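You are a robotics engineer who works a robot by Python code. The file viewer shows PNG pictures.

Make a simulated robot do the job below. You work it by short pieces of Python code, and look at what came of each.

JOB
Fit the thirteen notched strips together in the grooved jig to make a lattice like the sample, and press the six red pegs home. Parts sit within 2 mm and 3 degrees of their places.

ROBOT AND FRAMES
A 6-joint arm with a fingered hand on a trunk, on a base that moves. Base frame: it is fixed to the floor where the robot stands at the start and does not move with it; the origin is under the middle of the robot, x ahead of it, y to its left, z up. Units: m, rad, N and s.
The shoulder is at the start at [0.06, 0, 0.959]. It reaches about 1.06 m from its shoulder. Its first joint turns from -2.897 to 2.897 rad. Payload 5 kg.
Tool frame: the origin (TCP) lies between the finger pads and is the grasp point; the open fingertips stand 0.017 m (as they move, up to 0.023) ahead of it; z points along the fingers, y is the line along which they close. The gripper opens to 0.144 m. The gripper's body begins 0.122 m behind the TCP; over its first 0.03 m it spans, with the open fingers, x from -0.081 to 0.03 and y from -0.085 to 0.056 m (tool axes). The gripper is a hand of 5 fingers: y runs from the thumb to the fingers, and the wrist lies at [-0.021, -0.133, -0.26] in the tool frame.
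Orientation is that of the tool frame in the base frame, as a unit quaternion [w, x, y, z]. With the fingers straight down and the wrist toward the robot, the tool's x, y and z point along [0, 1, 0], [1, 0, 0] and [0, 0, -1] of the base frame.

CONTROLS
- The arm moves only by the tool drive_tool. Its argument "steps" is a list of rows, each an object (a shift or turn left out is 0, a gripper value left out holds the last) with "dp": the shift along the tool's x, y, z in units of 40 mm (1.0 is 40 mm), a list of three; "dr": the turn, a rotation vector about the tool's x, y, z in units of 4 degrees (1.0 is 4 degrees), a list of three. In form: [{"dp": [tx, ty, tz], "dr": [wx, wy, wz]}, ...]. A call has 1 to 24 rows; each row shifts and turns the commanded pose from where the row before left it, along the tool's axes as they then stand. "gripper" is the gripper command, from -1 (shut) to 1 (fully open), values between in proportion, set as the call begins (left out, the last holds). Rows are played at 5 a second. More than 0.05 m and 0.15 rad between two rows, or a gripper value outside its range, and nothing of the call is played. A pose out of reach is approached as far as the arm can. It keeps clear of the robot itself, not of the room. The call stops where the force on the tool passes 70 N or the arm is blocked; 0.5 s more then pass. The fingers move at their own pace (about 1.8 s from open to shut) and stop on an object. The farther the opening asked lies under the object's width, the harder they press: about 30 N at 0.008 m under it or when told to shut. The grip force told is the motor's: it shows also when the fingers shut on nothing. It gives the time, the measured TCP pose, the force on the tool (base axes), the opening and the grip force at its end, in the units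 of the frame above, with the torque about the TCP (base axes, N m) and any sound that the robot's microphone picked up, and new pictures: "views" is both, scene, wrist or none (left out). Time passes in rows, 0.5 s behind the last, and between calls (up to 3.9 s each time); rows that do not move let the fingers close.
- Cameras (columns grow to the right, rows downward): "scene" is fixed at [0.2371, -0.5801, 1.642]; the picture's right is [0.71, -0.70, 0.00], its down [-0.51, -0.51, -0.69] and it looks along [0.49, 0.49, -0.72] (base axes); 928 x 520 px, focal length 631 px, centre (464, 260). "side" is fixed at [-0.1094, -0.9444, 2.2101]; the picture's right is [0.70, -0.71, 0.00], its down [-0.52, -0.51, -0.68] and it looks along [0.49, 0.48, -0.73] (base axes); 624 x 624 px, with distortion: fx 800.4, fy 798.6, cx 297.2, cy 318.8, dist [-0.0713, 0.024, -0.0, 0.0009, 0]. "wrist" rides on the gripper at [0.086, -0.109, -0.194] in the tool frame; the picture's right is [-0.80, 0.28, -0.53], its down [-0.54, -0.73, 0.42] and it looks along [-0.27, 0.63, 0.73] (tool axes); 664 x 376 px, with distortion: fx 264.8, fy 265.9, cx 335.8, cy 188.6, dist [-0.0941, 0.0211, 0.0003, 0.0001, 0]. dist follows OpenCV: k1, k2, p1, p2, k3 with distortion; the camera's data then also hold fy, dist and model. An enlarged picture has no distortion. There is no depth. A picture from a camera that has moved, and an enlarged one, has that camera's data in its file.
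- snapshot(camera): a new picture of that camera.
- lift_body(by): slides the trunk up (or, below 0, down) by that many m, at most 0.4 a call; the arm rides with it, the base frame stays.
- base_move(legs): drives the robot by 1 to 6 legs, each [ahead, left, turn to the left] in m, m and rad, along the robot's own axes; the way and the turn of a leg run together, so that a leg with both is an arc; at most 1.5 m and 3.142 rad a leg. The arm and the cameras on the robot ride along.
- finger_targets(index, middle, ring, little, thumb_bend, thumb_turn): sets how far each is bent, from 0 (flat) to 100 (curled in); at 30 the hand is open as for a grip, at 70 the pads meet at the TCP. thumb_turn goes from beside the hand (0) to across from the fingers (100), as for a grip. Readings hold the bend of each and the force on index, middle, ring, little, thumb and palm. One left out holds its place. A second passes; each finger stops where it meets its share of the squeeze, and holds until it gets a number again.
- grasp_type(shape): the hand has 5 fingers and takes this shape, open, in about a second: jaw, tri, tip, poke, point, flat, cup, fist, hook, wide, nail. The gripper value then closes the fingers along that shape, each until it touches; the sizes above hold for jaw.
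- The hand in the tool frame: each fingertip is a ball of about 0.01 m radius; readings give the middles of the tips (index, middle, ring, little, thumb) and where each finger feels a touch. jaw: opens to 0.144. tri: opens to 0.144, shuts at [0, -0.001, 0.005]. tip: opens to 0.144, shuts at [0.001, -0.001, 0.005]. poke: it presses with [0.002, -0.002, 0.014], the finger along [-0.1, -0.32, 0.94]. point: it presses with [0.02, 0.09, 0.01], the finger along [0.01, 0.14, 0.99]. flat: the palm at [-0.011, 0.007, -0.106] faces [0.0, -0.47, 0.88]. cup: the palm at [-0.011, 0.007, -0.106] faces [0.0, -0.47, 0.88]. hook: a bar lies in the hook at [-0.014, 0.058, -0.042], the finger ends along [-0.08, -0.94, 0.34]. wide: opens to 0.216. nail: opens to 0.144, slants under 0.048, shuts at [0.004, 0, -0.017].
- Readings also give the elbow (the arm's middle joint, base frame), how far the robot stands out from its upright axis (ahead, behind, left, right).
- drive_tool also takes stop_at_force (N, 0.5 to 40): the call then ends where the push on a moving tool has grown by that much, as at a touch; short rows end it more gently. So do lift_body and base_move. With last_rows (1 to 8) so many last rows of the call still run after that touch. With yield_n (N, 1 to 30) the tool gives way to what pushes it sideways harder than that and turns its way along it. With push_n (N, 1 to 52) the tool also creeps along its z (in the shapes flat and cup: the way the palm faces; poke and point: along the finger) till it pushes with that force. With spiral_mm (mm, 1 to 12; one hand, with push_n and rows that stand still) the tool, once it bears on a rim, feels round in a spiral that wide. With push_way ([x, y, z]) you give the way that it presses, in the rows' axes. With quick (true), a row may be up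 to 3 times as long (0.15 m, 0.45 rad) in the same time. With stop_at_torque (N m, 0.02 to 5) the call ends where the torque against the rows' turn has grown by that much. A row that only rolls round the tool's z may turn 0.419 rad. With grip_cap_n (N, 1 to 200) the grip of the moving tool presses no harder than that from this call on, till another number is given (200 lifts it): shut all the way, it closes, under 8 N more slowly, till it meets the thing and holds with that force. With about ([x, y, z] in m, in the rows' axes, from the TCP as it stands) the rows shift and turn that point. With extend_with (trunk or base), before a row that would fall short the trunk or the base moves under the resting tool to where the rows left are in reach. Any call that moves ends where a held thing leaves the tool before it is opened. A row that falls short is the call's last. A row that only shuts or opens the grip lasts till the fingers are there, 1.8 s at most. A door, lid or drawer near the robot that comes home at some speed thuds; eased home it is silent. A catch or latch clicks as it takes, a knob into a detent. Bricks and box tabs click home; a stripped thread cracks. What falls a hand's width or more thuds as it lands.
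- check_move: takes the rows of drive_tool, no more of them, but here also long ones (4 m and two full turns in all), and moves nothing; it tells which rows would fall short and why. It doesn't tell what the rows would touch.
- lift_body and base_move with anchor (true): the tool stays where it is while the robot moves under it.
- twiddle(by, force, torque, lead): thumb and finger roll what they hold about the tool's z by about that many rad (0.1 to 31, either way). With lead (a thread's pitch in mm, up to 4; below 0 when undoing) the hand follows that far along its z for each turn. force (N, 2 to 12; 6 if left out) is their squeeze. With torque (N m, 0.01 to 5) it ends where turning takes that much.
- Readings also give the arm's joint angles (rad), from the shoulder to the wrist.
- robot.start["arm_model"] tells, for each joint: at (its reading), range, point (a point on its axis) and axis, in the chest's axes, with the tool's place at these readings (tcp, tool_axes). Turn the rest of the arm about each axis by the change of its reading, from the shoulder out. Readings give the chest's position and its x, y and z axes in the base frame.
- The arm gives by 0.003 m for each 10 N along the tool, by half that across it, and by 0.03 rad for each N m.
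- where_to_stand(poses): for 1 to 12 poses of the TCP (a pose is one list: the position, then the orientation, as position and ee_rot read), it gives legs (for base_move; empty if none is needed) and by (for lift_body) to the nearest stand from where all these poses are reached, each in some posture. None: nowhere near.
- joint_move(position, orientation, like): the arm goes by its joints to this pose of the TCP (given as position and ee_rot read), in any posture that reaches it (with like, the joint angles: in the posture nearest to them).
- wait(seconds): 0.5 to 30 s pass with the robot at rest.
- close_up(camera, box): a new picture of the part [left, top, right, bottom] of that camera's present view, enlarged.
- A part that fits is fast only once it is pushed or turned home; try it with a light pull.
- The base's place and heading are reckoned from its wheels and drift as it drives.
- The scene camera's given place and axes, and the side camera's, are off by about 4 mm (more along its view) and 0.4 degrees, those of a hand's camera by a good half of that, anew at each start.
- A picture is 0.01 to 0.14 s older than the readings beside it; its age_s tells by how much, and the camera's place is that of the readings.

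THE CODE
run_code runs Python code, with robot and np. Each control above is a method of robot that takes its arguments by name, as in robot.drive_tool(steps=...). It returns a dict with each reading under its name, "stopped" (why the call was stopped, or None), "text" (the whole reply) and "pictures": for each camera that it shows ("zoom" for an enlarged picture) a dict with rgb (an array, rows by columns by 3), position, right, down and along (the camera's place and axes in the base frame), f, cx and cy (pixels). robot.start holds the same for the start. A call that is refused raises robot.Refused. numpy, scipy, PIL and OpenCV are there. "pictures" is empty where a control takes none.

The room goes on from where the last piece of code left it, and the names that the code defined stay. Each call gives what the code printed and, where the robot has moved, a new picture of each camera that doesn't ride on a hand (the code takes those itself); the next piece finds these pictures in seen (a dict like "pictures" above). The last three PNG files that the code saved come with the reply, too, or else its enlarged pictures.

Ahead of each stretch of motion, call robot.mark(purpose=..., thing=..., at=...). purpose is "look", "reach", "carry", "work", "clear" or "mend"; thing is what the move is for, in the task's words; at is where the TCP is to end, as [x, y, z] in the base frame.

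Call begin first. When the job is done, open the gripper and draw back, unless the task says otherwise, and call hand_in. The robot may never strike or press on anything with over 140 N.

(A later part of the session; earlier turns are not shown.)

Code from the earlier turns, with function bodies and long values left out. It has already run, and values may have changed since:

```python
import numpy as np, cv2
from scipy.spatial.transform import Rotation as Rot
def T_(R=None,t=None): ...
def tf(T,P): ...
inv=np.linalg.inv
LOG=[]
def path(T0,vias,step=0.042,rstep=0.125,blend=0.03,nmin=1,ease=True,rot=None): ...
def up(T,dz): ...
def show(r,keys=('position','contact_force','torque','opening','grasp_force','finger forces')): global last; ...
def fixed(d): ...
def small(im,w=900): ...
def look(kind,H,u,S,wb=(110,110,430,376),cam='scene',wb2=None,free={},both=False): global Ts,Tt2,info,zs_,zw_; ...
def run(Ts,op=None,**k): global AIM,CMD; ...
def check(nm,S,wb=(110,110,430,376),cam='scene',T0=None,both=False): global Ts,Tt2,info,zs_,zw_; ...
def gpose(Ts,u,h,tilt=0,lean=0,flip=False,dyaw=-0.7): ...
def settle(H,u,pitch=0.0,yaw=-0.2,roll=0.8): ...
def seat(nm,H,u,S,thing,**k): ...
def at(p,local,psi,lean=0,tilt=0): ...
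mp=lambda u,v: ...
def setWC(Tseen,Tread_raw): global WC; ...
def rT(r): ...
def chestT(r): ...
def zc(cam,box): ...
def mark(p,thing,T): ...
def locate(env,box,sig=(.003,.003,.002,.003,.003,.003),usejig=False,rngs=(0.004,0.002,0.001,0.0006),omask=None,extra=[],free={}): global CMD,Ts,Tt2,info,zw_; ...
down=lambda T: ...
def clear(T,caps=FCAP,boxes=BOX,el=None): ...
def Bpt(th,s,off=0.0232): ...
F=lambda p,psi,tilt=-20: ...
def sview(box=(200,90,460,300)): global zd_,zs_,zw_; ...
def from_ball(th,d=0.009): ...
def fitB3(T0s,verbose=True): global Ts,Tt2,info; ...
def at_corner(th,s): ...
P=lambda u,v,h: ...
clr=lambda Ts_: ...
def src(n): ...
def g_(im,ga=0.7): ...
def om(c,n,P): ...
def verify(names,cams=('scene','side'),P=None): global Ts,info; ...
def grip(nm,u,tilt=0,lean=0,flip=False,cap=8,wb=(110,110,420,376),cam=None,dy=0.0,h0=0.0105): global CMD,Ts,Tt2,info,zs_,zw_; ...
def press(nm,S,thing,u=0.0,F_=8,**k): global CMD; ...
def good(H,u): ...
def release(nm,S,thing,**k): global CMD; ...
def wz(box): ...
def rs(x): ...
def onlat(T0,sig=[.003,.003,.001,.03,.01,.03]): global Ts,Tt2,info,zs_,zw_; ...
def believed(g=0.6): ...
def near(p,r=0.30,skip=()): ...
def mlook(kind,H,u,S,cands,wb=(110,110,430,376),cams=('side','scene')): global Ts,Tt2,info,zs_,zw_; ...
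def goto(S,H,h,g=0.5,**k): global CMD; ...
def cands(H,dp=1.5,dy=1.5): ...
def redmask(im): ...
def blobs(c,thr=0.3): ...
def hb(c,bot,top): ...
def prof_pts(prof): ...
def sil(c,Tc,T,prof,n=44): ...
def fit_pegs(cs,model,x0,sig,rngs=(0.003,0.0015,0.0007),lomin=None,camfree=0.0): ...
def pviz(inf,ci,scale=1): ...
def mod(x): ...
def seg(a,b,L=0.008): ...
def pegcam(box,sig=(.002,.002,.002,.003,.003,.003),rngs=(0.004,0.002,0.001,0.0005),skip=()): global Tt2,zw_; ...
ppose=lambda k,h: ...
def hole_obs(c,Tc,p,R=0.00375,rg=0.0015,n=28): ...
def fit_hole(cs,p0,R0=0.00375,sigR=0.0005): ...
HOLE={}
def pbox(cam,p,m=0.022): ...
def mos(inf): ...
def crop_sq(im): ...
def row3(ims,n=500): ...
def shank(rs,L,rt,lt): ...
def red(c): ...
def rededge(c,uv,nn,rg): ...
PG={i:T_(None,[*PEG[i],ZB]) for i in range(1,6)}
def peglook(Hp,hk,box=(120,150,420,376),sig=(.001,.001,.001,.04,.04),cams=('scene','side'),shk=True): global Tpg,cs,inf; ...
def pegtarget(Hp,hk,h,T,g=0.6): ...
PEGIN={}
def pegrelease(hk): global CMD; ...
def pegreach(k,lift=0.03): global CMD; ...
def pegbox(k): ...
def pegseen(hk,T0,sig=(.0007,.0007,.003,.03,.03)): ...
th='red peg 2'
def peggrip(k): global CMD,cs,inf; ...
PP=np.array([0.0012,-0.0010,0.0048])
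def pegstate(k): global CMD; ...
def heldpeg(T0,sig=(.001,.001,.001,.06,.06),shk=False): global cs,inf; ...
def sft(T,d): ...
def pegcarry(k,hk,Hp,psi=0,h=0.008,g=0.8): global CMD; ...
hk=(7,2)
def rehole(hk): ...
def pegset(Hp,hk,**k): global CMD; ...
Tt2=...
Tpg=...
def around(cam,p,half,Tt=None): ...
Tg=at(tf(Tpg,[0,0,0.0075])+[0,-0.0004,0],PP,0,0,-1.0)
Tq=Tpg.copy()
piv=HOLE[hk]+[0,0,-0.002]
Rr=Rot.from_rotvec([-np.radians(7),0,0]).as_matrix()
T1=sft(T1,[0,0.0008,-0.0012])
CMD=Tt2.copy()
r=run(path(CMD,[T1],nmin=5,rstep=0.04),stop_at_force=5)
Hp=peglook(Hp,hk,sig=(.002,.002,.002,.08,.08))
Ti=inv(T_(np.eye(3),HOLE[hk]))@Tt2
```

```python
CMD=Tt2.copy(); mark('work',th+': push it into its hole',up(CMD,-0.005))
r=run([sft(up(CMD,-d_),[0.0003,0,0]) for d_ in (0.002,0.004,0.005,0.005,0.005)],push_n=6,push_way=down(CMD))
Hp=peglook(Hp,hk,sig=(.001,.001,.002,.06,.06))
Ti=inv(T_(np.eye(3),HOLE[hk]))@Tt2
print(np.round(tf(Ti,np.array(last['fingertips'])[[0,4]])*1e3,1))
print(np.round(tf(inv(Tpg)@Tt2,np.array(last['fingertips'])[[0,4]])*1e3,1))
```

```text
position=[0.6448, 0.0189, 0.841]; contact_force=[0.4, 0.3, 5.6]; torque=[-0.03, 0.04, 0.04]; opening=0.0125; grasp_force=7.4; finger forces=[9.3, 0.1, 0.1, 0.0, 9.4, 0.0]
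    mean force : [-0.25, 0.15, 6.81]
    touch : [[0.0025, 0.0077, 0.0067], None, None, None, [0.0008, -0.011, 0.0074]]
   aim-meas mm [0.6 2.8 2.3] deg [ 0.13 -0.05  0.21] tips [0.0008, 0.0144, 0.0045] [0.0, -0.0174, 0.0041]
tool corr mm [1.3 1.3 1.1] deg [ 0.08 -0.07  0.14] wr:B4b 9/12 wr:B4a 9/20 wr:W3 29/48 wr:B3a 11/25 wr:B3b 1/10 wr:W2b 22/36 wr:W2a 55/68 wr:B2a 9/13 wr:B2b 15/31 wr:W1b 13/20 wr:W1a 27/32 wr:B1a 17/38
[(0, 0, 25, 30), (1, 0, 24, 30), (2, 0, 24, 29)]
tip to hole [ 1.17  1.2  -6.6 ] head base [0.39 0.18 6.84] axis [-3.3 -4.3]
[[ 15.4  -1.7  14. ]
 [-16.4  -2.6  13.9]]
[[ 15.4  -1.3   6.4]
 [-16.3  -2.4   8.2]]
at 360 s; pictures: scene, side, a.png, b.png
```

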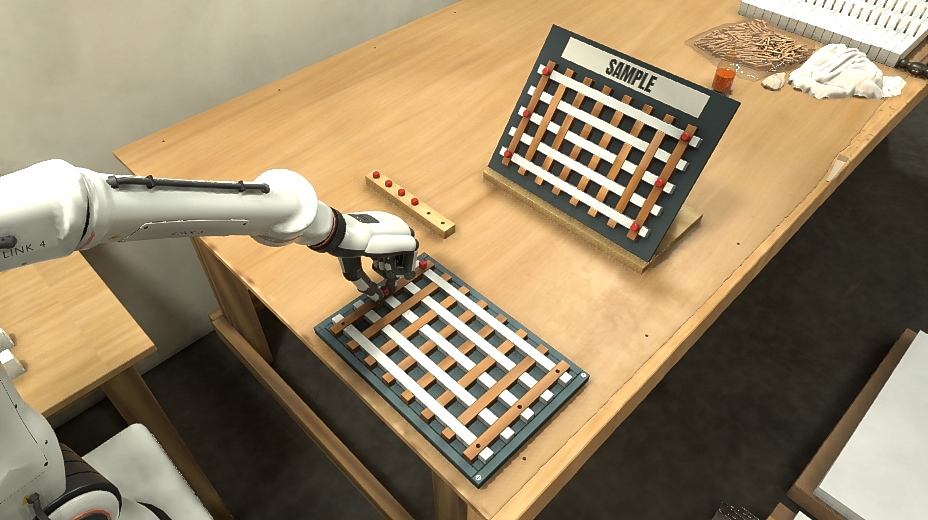

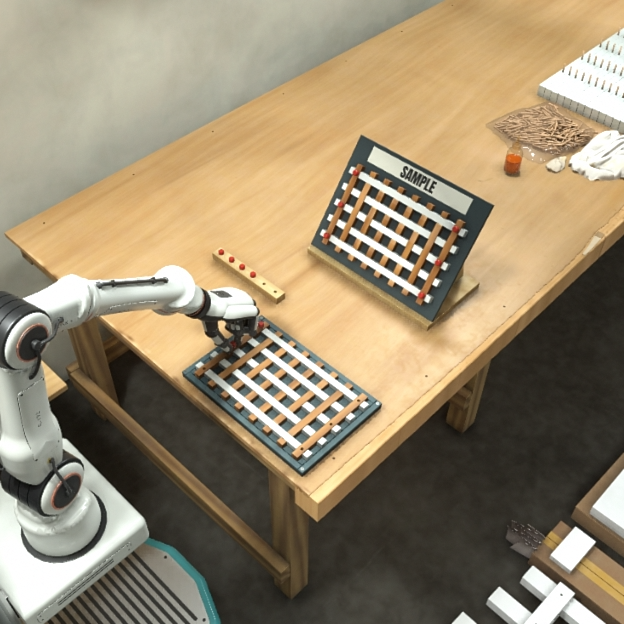

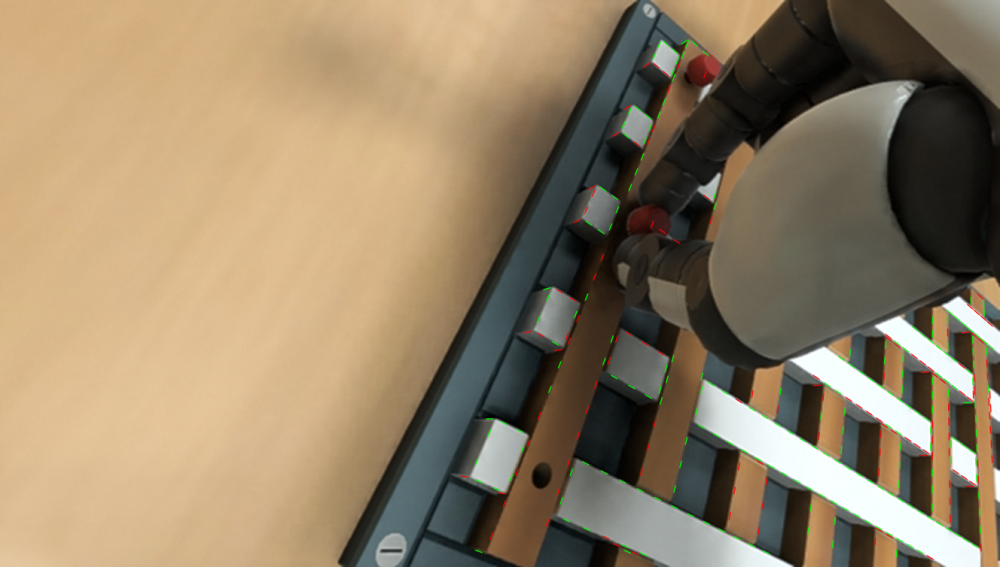

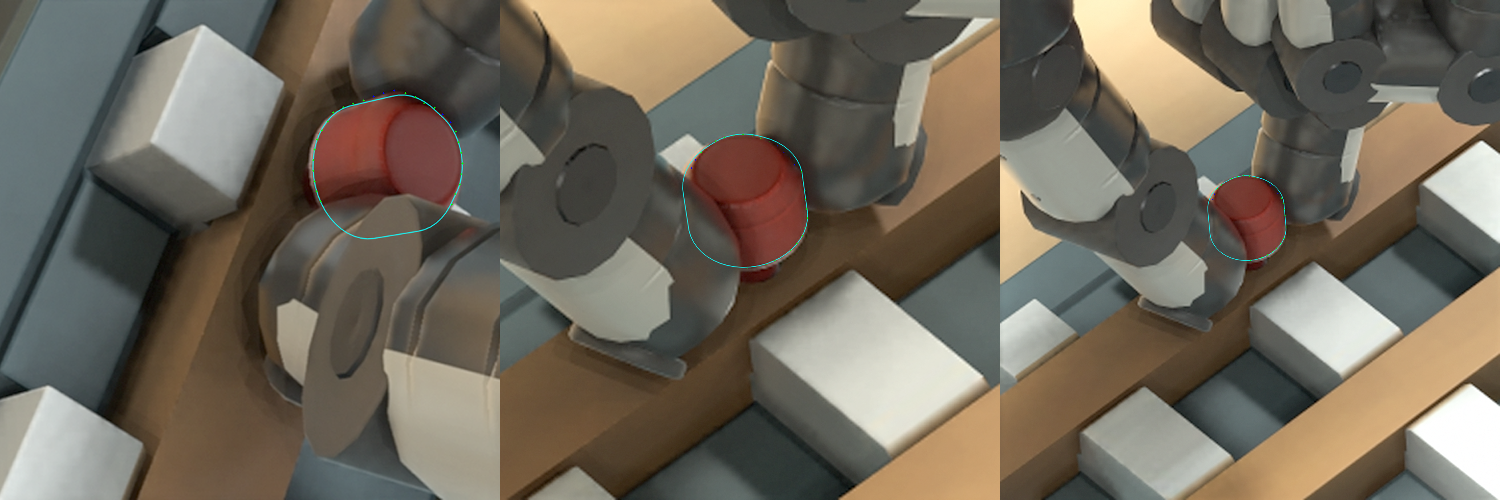

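```python
pegrelease(hk)
PEGIN[hk],_,_=pegseen(hk,Tpg)
print(np.round(tf(inv(T_(np.eye(3),HOLE[hk]))@rT(last),np.array(last['fingertips'])[[0,4]])*1e3,1))
for i,l in enumerate(LOG[-45:]):
    print(len(LOG)-45+i,l['time'] if 'time' in l else '',l['position'],l['opening'],l['grasp_force'],l['contact_force'],l['fingertips'][0],l['fingertips'][4])
```

```text
position=[0.6446, 0.0188, 0.8407]; contact_force=[1.4, -0.3, 1.0]; torque=[0.02, 0.02, -0.03]; opening=0.025; grasp_force=0.0; finger forces=[0.5, 0.0, 0.1, 0.0, 1.2, 0.0]
    mean force : [-0.08, -0.34, 2.12]
    touch : [[0.005, 0.0218, 0.0182], None, None, None, [0.0053, -0.0258, 0.0174]]
   aim-meas mm [-0.2  3.4 -1.7] deg [ 0.2  -0.08  0.19] tips [0.0011, 0.0207, 0.0052] [-0.0003, -0.0225, 0.0025]
(7, 2) head base [0.24 0.03 6.96] axis [-2.5 -3.8] [(30, 34), (34, 37)]
[[ 18.4  -1.5  13.6]
 [-24.9  -2.9  15.5]]
124  [0.5599, -0.1368, 0.8288] 0.0218 0.1 [0.2, -0.5, 0.8] [0.0005, 0.018, 0.0056] [0.0017, -0.0197, 0.0033]
125  [0.8104, -0.1801, 0.8443] 0.0195 0.0 [1.0, 0.7, 0.0] [0.0015, 0.0201, 0.0055] [-0.0003, -0.021, 0.0041]
126  [0.8076, -0.1792, 0.8126] 0.0198 0.1 [-0.6, 0.1, 0.3] [0.0015, 0.0201, 0.0055] [-0.0003, -0.021, 0.0041]
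127  [0.8079, -0.1796, 0.8122] 0.0129 7.7 [-0.7, -0.4, 3.9] [0.0017, 0.0146, 0.0056] [0.0002, -0.0173, 0.0044]
128  [0.6242, -0.2894, 0.8503] 0.013 8.5 [0.4, 0.7, -0.7] [0.0013, 0.0147, 0.0058] [0.0002, -0.0173, 0.0044]
129  [0.6233, -0.2884, 0.8364] 0.013 8.2 [1.2, -0.5, -0.6] [0.0013, 0.0147, 0.0058] [0.0002, -0.0173, 0.0044]
130  [0.6243, -0.2892, 0.8294] 0.0136 7.9 [0.5, 0.0, 0.0] [0.0013, 0.0147, 0.0058] [0.0007, -0.0163, 0.004]
131  [0.6246, -0.289, 0.8295] 0.0256 0.0 [0.3, -0.7, 0.1] [-0.0002, 0.0235, 0.0065] [-0.0003, -0.024, 0.0042]
132  [0.7589, 0.2501, 0.8424] 0.0261 0.1 [-0.3, -0.9, -0.4] [0.001, 0.0219, 0.0059] [-0.0003, -0.024, 0.0042]
133  [0.7637, 0.2499, 0.8119] 0.026 0.1 [-0.9, 0.8, 1.1] [-0.0007, 0.0215, 0.0054] [-0.0003, -0.024, 0.0042]
134  [0.7632, 0.2502, 0.8118] 0.0122 8.1 [-0.8, -0.8, 5.4] [0.0014, 0.0148, 0.0055] [0.0001, -0.0178, 0.0038]
135  [0.6218, 0.0191, 0.849] 0.0113 7.9 [-0.6, -0.7, -0.6] [0.0013, 0.0152, 0.0059] [0.0014, -0.0169, 0.0043]
136  [0.6223, 0.0199, 0.8364] 0.0119 8.1 [-0.7, -0.2, 0.4] [0.0007, 0.014, 0.0063] [-0.0005, -0.018, 0.0039]
137  [0.6233, 0.0195, 0.8372] 0.0117 7.7 [1.6, -0.4, -0.8] [0.0011, 0.0157, 0.006] [-0.0005, -0.018, 0.0039]
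138  [0.6231, 0.0187, 0.8299] 0.0118 8.0 [0.3, 0.0, 2.9] [0.0011, 0.0157, 0.006] [0.0, -0.0173, 0.0044]
139  [0.6225, 0.0196, 0.8298] 0.0239 0.1 [-0.1, 0.1, 3.1] [0.0003, 0.0225, 0.0059] [0.0014, -0.0232, 0.0039]
140  [0.8484, 0.0846, 0.8494] 0.0246 0.1 [-0.7, -0.3, -0.5] [0.0003, 0.0225, 0.0059] [0.0002, -0.0241, 0.0038]
141  [0.8464, 0.0869, 0.831] 0.0246 0.0 [0.4, 0.9, 0.4] [0.0003, 0.0225, 0.0059] [0.0002, -0.0241, 0.0038]
142  [0.8465, 0.0875, 0.8292] 0.0246 0.0 [-0.1, 0.2, 0.5] [0.0003, 0.0225, 0.0059] [0.0002, -0.0241, 0.0038]
143  [0.8464, 0.0887, 0.832] 0.0121 8.1 [-1.1, 0.0, 3.3] [0.0023, 0.0132, 0.0051] [-0.0006, -0.0175, 0.0039]
144  [0.8455, 0.0863, 0.8412] 0.0133 3.7 [0.5, 0.0, 0.1] [0.0011, 0.0151, 0.0059] [0.0014, -0.0174, 0.0045]
145  [0.7353, 0.0215, 0.8636] 0.011 3.8 [-0.5, -0.1, -0.3] [0.0027, 0.0145, 0.0061] [-0.0001, -0.0171, 0.0039]
146  [0.7338, 0.0193, 0.8537] 0.011 3.5 [0.2, -0.1, -0.2] [0.0027, 0.0145, 0.0061] [-0.0001, -0.0171, 0.0039]
147  [0.7349, 0.0212, 0.8461] 0.0117 4.6 [0.3, 0.0, -0.9] [0.0009, 0.014, 0.0057] [-0.0001, -0.0171, 0.0039]
148  [0.7345, 0.0215, 0.8431] 0.0096 7.9 [0.6, 1.3, 2.8] [0.0009, 0.014, 0.0057] [-0.0003, -0.0156, 0.004]
149  [0.7351, 0.0221, 0.8404] 0.0099 7.3 [0.3, 0.8, 7.0] [0.0009, 0.014, 0.0057] [0.0, -0.0172, 0.0028]
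150  [0.7355, 0.0205, 0.8398] 0.0247 0.1 [0.5, 0.7, 1.9] [0.0008, 0.0224, 0.0057] [0.0003, -0.0227, 0.0042]
151  [0.8449, 0.1276, 0.8495] 0.0236 0.1 [-0.9, 0.8, 0.4] [0.0009, 0.0226, 0.0061] [0.0003, -0.0227, 0.0042]
152  [0.846, 0.1261, 0.83] 0.0236 0.1 [-0.2, -0.4, 0.5] [0.0009, 0.0226, 0.0061] [0.0001, -0.0239, 0.004]
153  [0.8469, 0.1275, 0.8307] 0.0147 8.0 [-0.5, 0.6, 3.0] [0.0025, 0.014, 0.0055] [-0.0001, -0.0176, 0.0045]
154  [0.8443, 0.128, 0.8503] 0.0015 0.4 [0.4, -0.1, 0.5] [0.0018, 0.011, 0.0056] [-0.0001, -0.0123, 0.0035]
155  [0.8453, 0.1259, 0.8298] 0.0248 0.0 [1.2, 0.3, -0.2] [0.0006, 0.0208, 0.0064] [0.0005, -0.0234, 0.0038]
156  [0.8461, 0.1274, 0.8308] 0.009 7.8 [-3.0, 1.2, 8.0] [0.001, 0.0168, 0.0056] [-0.0003, -0.014, 0.0038]
157  [0.843, 0.1266, 0.8369] 0.0105 3.7 [-0.4, -0.2, 0.7] [0.0005, 0.0175, 0.0058] [0.0003, -0.0134, 0.0041]
158  [0.8461, 0.128, 0.8406] 0.0105 3.8 [-0.8, -0.1, -0.3] [0.0005, 0.0175, 0.0058] [0.0003, -0.0134, 0.0041]
159  [0.6414, 0.0199, 0.858] 0.0094 3.8 [-0.4, 0.7, -0.3] [0.0005, 0.0175, 0.0058] [0.0001, -0.0134, 0.0049]
160  [0.644, 0.0213, 0.8516] 0.0094 3.9 [0.0, -0.7, 0.2] [0.0005, 0.0175, 0.0058] [0.0001, -0.0134, 0.0049]
161  [0.6425, 0.0199, 0.8457] 0.011 5.3 [0.4, 0.6, -0.9] [0.0009, 0.0167, 0.005] [0.0003, -0.0138, 0.0037]
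162  [0.6417, 0.02, 0.8432] 0.0108 8.2 [-1.1, -0.4, 4.8] [0.0009, 0.0167, 0.005] [-0.0012, -0.0127, 0.0034]
163  [0.6416, 0.0192, 0.8465] 0.0181 0.0 [-0.3, -0.2, 0.2] [0.0019, 0.0213, 0.0058] [-0.0013, -0.0185, 0.004]
164  [0.6463, 0.0151, 0.8452] 0.0207 0.1 [1.4, 0.1, -0.2] [0.0019, 0.0213, 0.0058] [-0.0001, -0.0225, 0.0042]
165  [0.6463, 0.015, 0.8447] 0.0112 8.0 [-0.1, -0.7, 0.8] [0.0007, 0.0156, 0.0062] [0.0006, -0.0169, 0.0044]
166  [0.6458, 0.0192, 0.8433] 0.0113 7.7 [0.2, 0.2, 1.3] [0.0007, 0.0156, 0.0062] [0.0009, -0.0163, 0.0045]
167  [0.6448, 0.0189, 0.841] 0.0125 7.4 [0.4, 0.3, 5.6] [0.0008, 0.0144, 0.0045] [0.0, -0.0174, 0.0041]
168  [0.6446, 0.0188, 0.8407] 0.025 0.0 [1.4, -0.3, 1.0] [0.0011, 0.0207, 0.0052] [-0.0003, -0.0225, 0.0025]
at 361 s; pictures: scene, side, 839_zoom.png, 840_zoom.png
```

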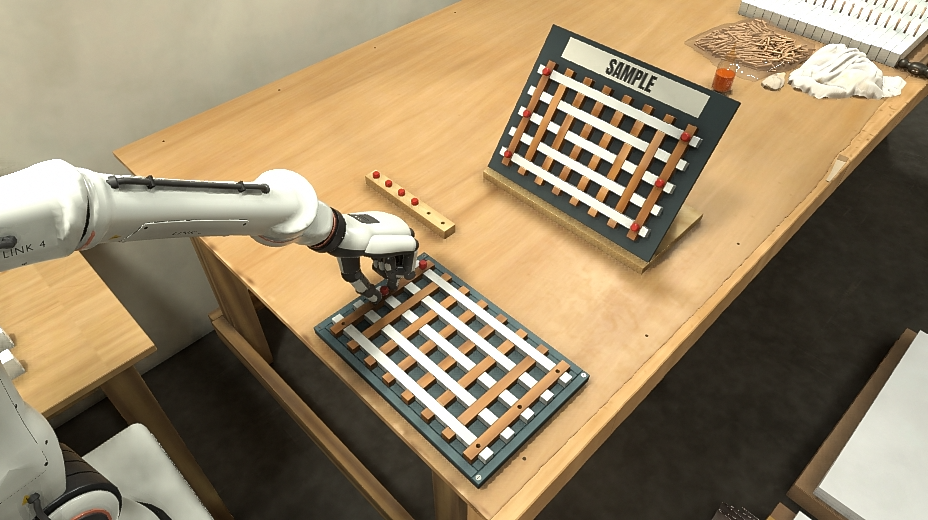

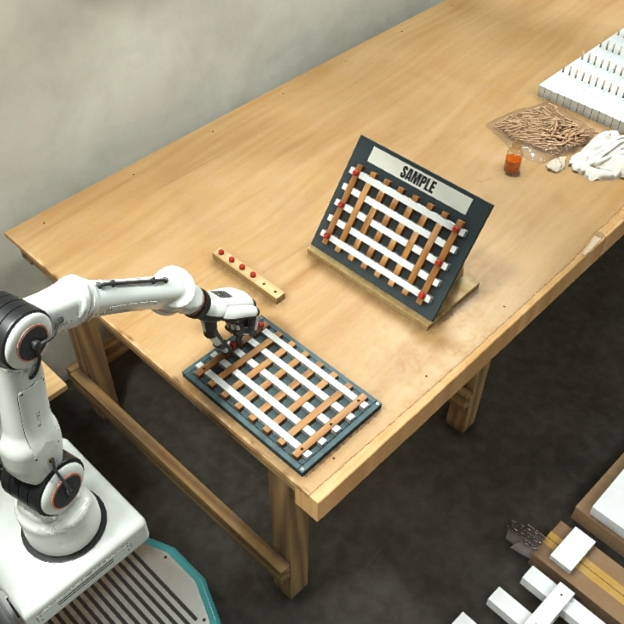

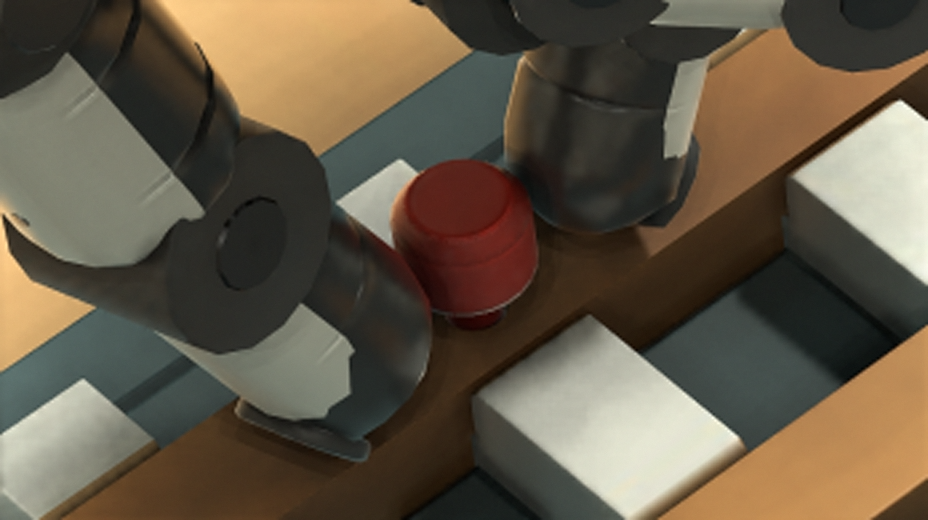

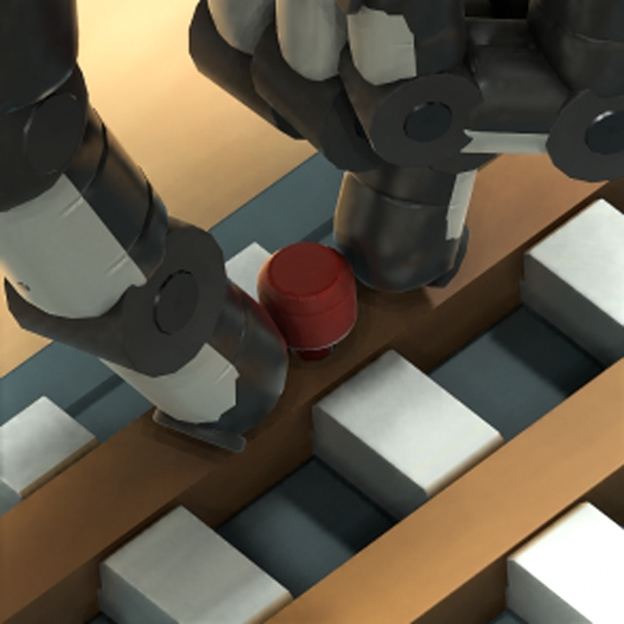

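```python
PP=np.array([0.0012,-0.0014,0.0048]); PTILT=-1.0
k=2; hk=(7,0); th='red peg 3'
CMD=rT(last)
p=pegreach(k,lift=0.032)
```

```text
position=[0.848, 0.1659, 0.8505]; contact_force=[0.2, -1.6, 0.5]; torque=[0.02, -0.03, -0.02]; opening=0.0229; grasp_force=0.1; finger forces=[0.1, 0.1, 0.0, 0.1, 0.0, 0.0]
   aim-meas mm [0.5 0.2 0.5] deg [-0.27 -0.08  0.04] tips [0.0011, 0.0218, 0.0057] [-0.0004, -0.0221, 0.0039]
tool corr mm [ 0.9 -0.   0.5] deg [0.08 0.08 0.04] [(2, 14, 23), (3, 41, 44), (4, 42, 44), (5, 42, 44), ('blk', 54, 54)]
   seen-aim mm [ 0.4  2.1 -1. ] deg [ 0.43  0.17 -0.12]
pinch in peg frame [ 2.1  0.4 30. ]
at 363 s; pictures: scene, side, a.png
```

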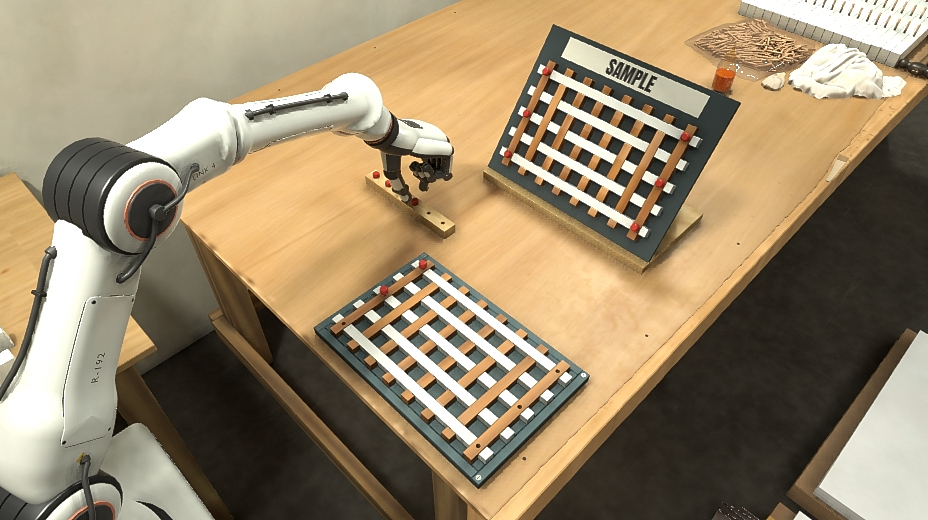

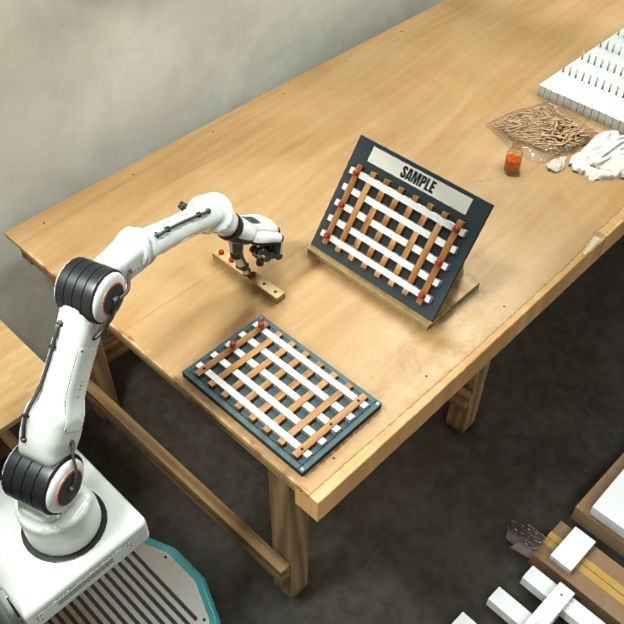

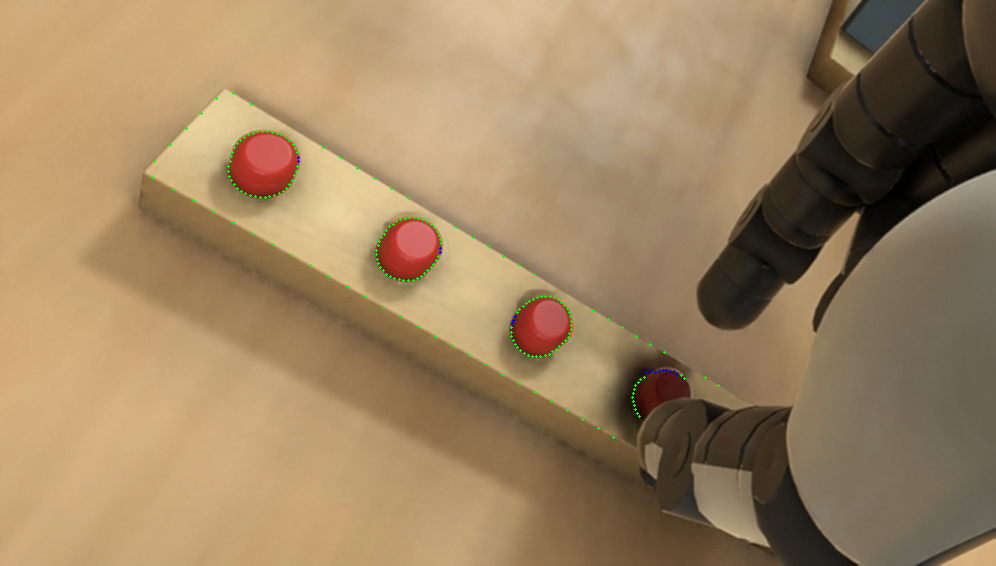

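```python
Tg=ppose(k,0.0088); dz=CMD[2,3]-Tg[2,3]
r=run([up(Tg,dz*f) for f in (0.8,0.52,0.25,0.06,0)],stop_at_force=3)
bl=pegstate(k); p=tf(inv(PG[k])@Tt2,PP); print('pinch in peg frame',np.round(p*1e3,1))
```

```text
position=[0.848, 0.1664, 0.8282]; contact_force=[-0.8, 0.8, 2.0]; torque=[-0.03, 0.03, 0.0]; opening=0.023; grasp_force=0.1; finger forces=[0.0, 0.0, 0.0, 0.1, 2.3, 0.0]
    touch : [None, None, None, None, [-0.0003, -0.0165, 0.0118]]
   aim-meas mm [-0.   0.3 -1.6] deg [ 0.38 -0.08 -0.44] tips [0.0011, 0.0218, 0.0057] [-0.0008, -0.0238, 0.004]
tool corr mm [ 1.1 -0.1 -1.2] deg [ 0.01  0.06 -0.05] [(3, 41, 44), (4, 42, 44), (5, 44, 44), ('blk', 53, 53)]
balls [[24.1, -0.7, 8.4], [-21.5, -2.3, 9.0]] touch [[-14.1, -1.8, 1.4]]
pinch in peg frame [ 0.9 -0.4  8.7]
at 365 s; pictures: scene, side, a.png
```

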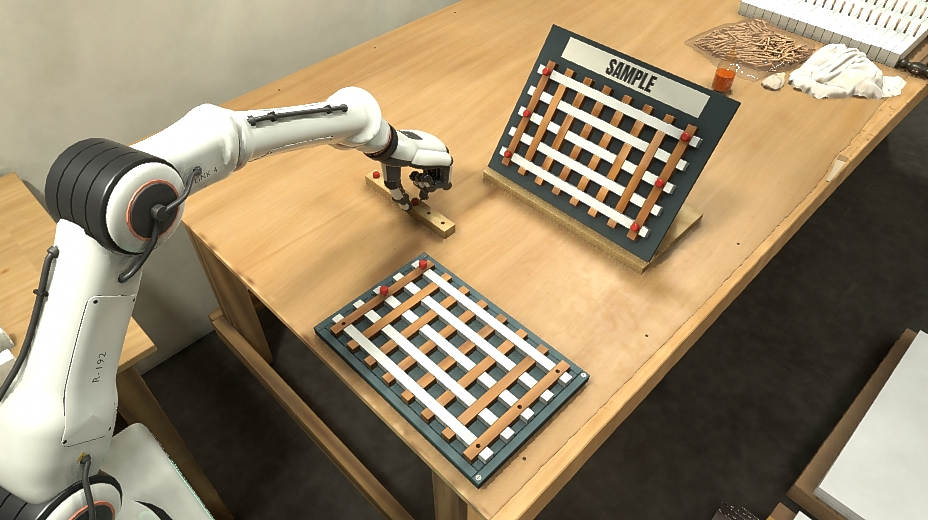

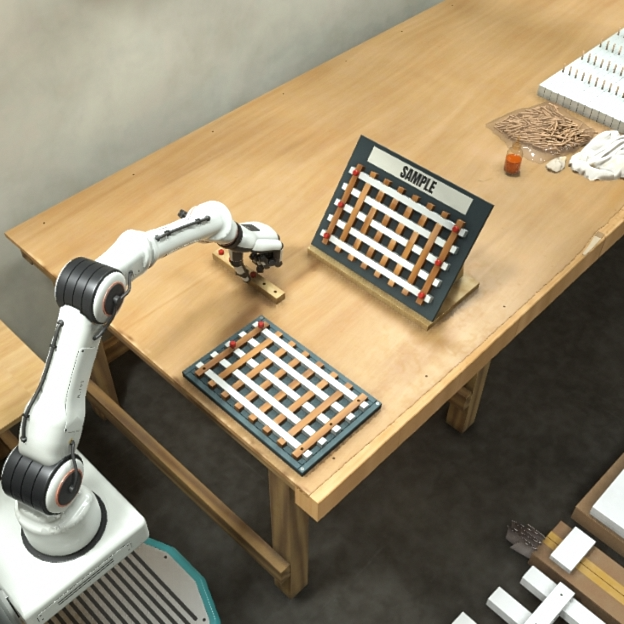

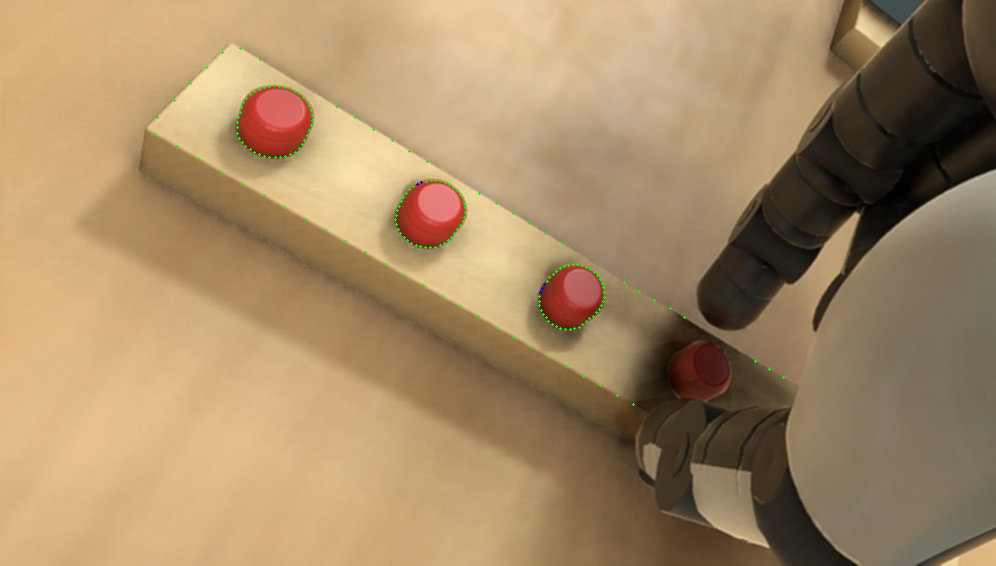

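```python
T1=sft(CMD,[-0.0005,0.0006,0.0002])
r=run([T1]*3,op=0.0,grip_cap_n=8)
bl=pegstate(k); Tp0=heldpeg(PG[k])
```

```text
position=[0.8477, 0.1666, 0.8296]; contact_force=[-0.6, -0.5, 5.4]; torque=[-0.02, 0.04, 0.01]; opening=0.0171; grasp_force=8.0; finger forces=[6.3, 0.1, 0.0, 0.0, 7.4, 0.0]
    mean force : [-1.27, -0.49, 4.91]
    touch : [[0.0014, 0.008, 0.0075], None, None, None, [-0.0002, -0.0132, 0.0078]]
   aim-meas mm [-0.1  0.9 -0.3] deg [0.19 0.02 0.14] tips [0.0019, 0.013, 0.005] [-0.0001, -0.0176, 0.0031]
tool corr mm [ 1.2  0.2 -0.7] deg [-0.    0.07  0.04] [(3, 39, 44), (4, 42, 44), (5, 43, 44), ('blk', 52, 52)]
balls [[15.2, 0.6, 10.2], [-15.4, -1.1, 11.4]] touch [[10.3, 0.2, 7.6], [-10.9, -1.3, 6.8]]
peg [-0.19  0.1   1.23] axis [1.4 0.5] [(0, 17, 21), (1, 25, 25), (2, 25, 25)]
balls in peg [[15.2, 0.5, 9.3], [-15.5, -1.3, 9.7]] touch [[10.3, 0.0, 6.6], [-10.9, -1.4, 5.3]]
at 366 s; pictures: scene, side, a.png, b.png
```

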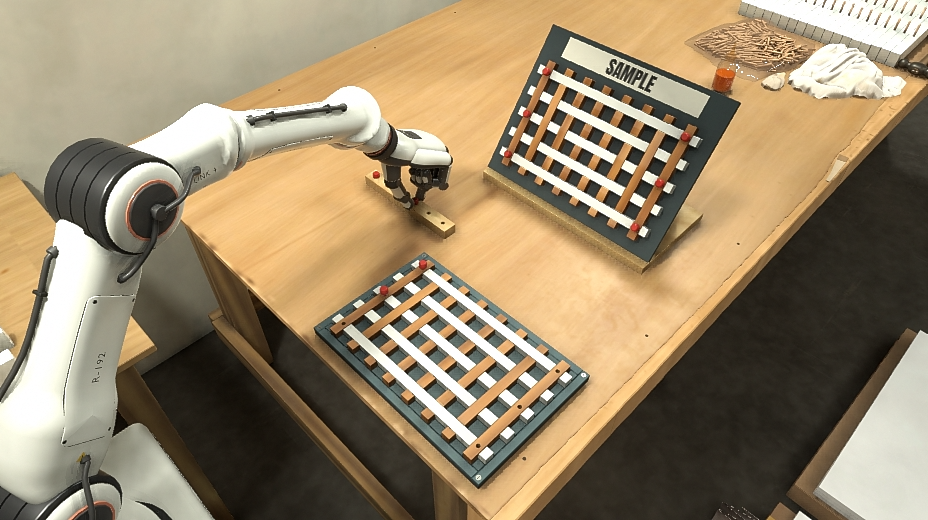

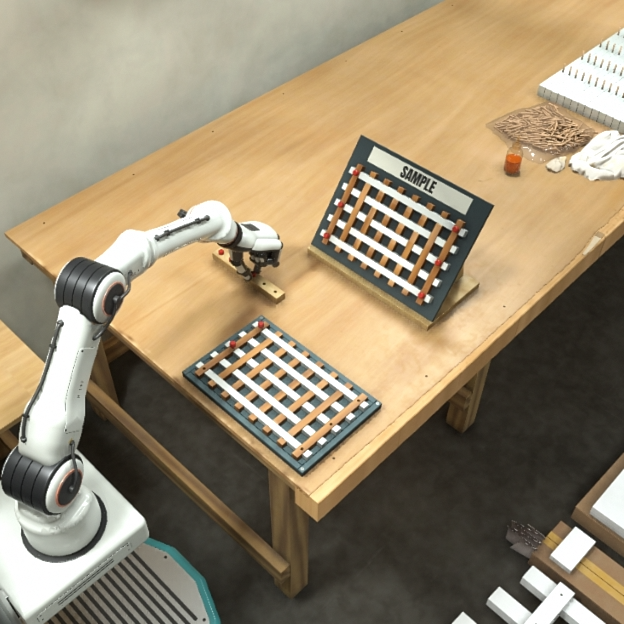

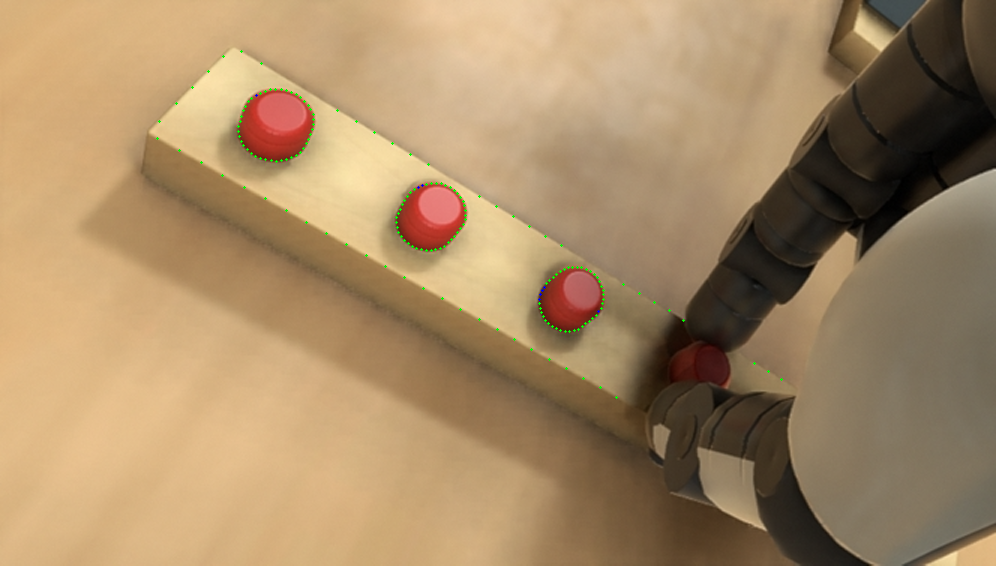

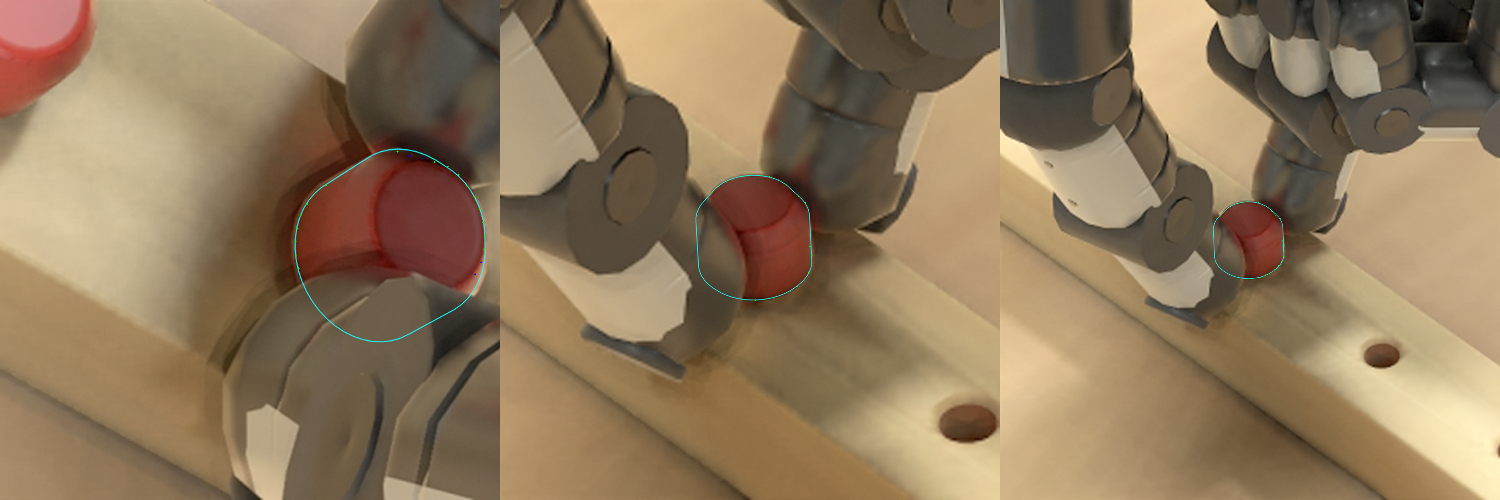

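```python
Hp=inv(Tt2)@Tp0; CMD=Tt2.copy(); mark('carry',th,HOLE[hk]+[0,0,0.02])
r=run([up(CMD,d_) for d_ in (0.0015,0.0035,0.006,0.008,0.009)])
bl=pegstate(k); Tp1=heldpeg(Tt2@Hp); print('out of block',np.round((Tp1[:3,3]-PG[k][:3,3])*1e3,1))
```

```text
position=[0.8469, 0.1663, 0.8371]; contact_force=[-0.1, 0.0, -0.6]; torque=[-0.03, 0.02, -0.01]; opening=0.0166; grasp_force=8.4; finger forces=[5.2, 0.0, 0.1, 0.0, 5.1, 0.0]
    touch : [[0.001, 0.0067, 0.0052], None, None, None, [0.0012, -0.0085, 0.0054]]
   aim-meas mm [ 0.1  2.2 -2.9] deg [-0.13  0.26 -0.03] tips [0.0018, 0.0146, 0.0048] [-0.0001, -0.0176, 0.0031]
tool corr mm [0.4 0.5 0.3] deg [ 0.01  0.04 -0.02] [(3, 41, 44), (4, 44, 44), (5, 41, 44), ('blk', 52, 54)]
balls [[16.6, 0.9, 17.6], [-15.7, -0.9, 18.5]] touch [[8.7, 0.1, 17.0], [-6.5, 0.4, 16.5]]
peg [ 0.25  0.02 -0.13] axis [3.6 1.1] [(0, 23, 26), (1, 21, 22), (2, 26, 26)]
balls in peg [[16.1, 0.2, 10.4], [-16.1, -1.4, 9.3]] touch [[8.3, -0.5, 9.3], [-6.8, -0.2, 7.8]]
out of block [-0.2  0.4  8.3]
at 368 s; pictures: scene, side, a.png, b.png
```

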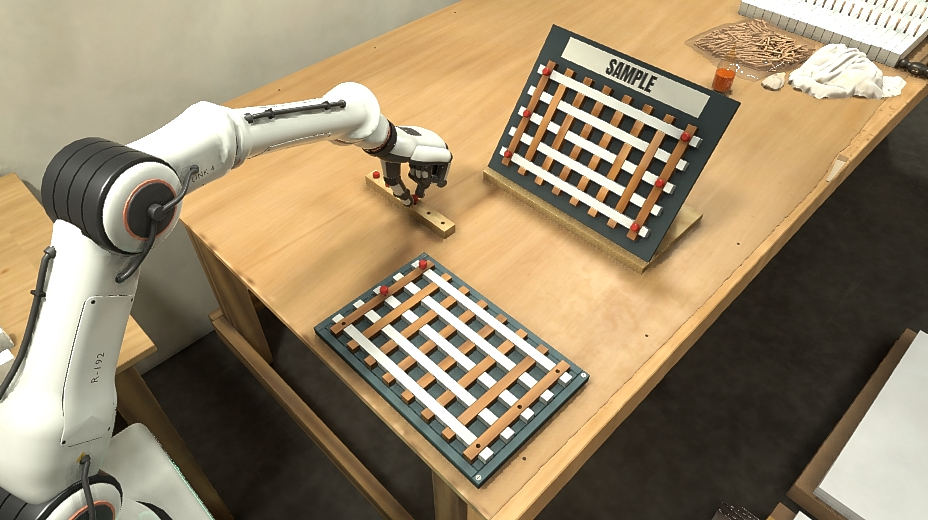

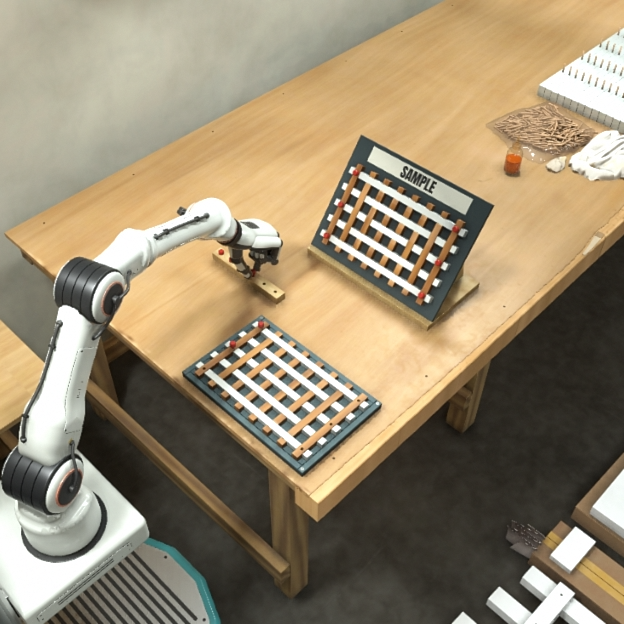

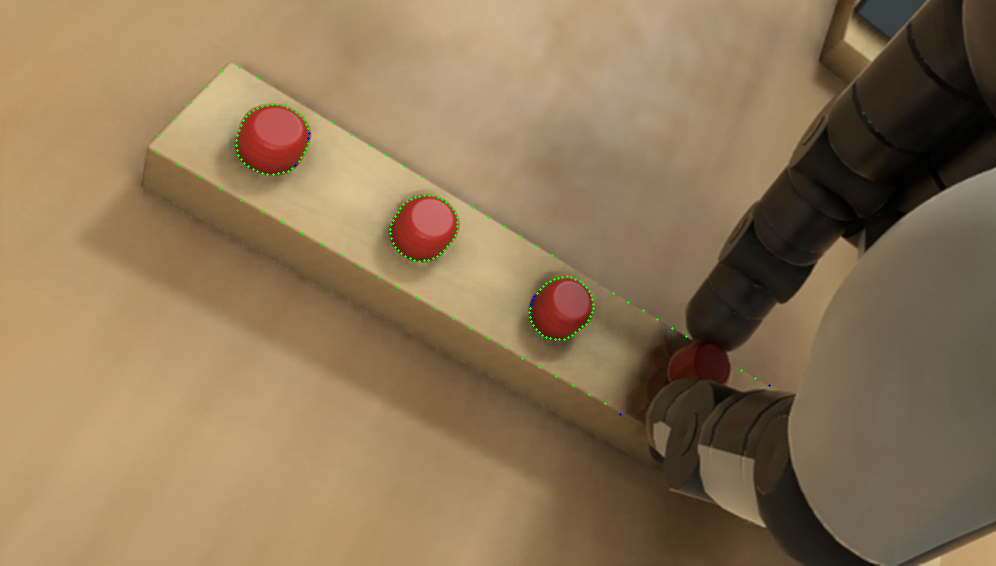

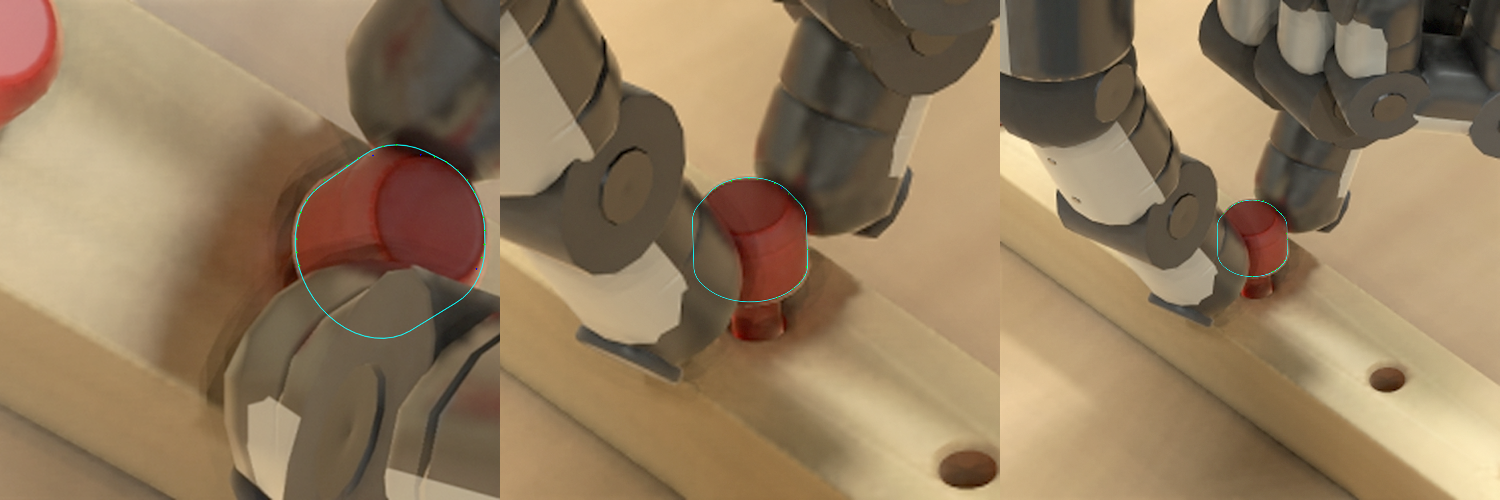

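```python
Hp=inv(Tt2)@Tp1; CMD=Tt2.copy()
ok=pegcarry(k,hk,Hp,psi=0,h=0.008,g=0.5); print(ok)
Hp=peglook(Hp,hk)
```

```text
position=[0.5593, 0.0183, 0.859]; contact_force=[0.1, -1.0, -0.1]; torque=[-0.01, 0.0, 0.0]; opening=0.0166; grasp_force=7.9; finger forces=[5.1, 0.0, 0.1, 0.0, 5.1, 0.1]
    touch : [[0.0009, 0.0064, 0.0058], None, None, None, [0.0002, -0.0089, 0.0048]]
   aim-meas mm [1.3 1.9 1.6] deg [0.21 0.15 0.07] tips [0.0018, 0.0146, 0.0048] [-0.0001, -0.0176, 0.0031]
True
tool corr mm [0.6 1.  1.5] deg [ 0.06 -0.09  0.07] wr:B4b 4/9 wr:B4a 7/19 wr:W3 8/18 wr:B3a 12/23 wr:B3b 0/3 wr:W2b 9/14 wr:W2a 20/31 wr:B2a 2/5 wr:B2b 1/2 wr:W1b 2/5 wr:W1a 28/41 wr:B1a 14/31
[(0, 0, 23, 27), (0, 1, 7, 8), (1, 0, 22, 28), (1, 1, 12, 13), (2, 0, 24, 30), (2, 1, 19, 24)]
tip to hole [ 0.95  0.13 10.08] head base [ 0.26 -0.05 23.57] axis [-2.9 -0.8]
at 372 s; pictures: scene, side, a.png, b.png
```

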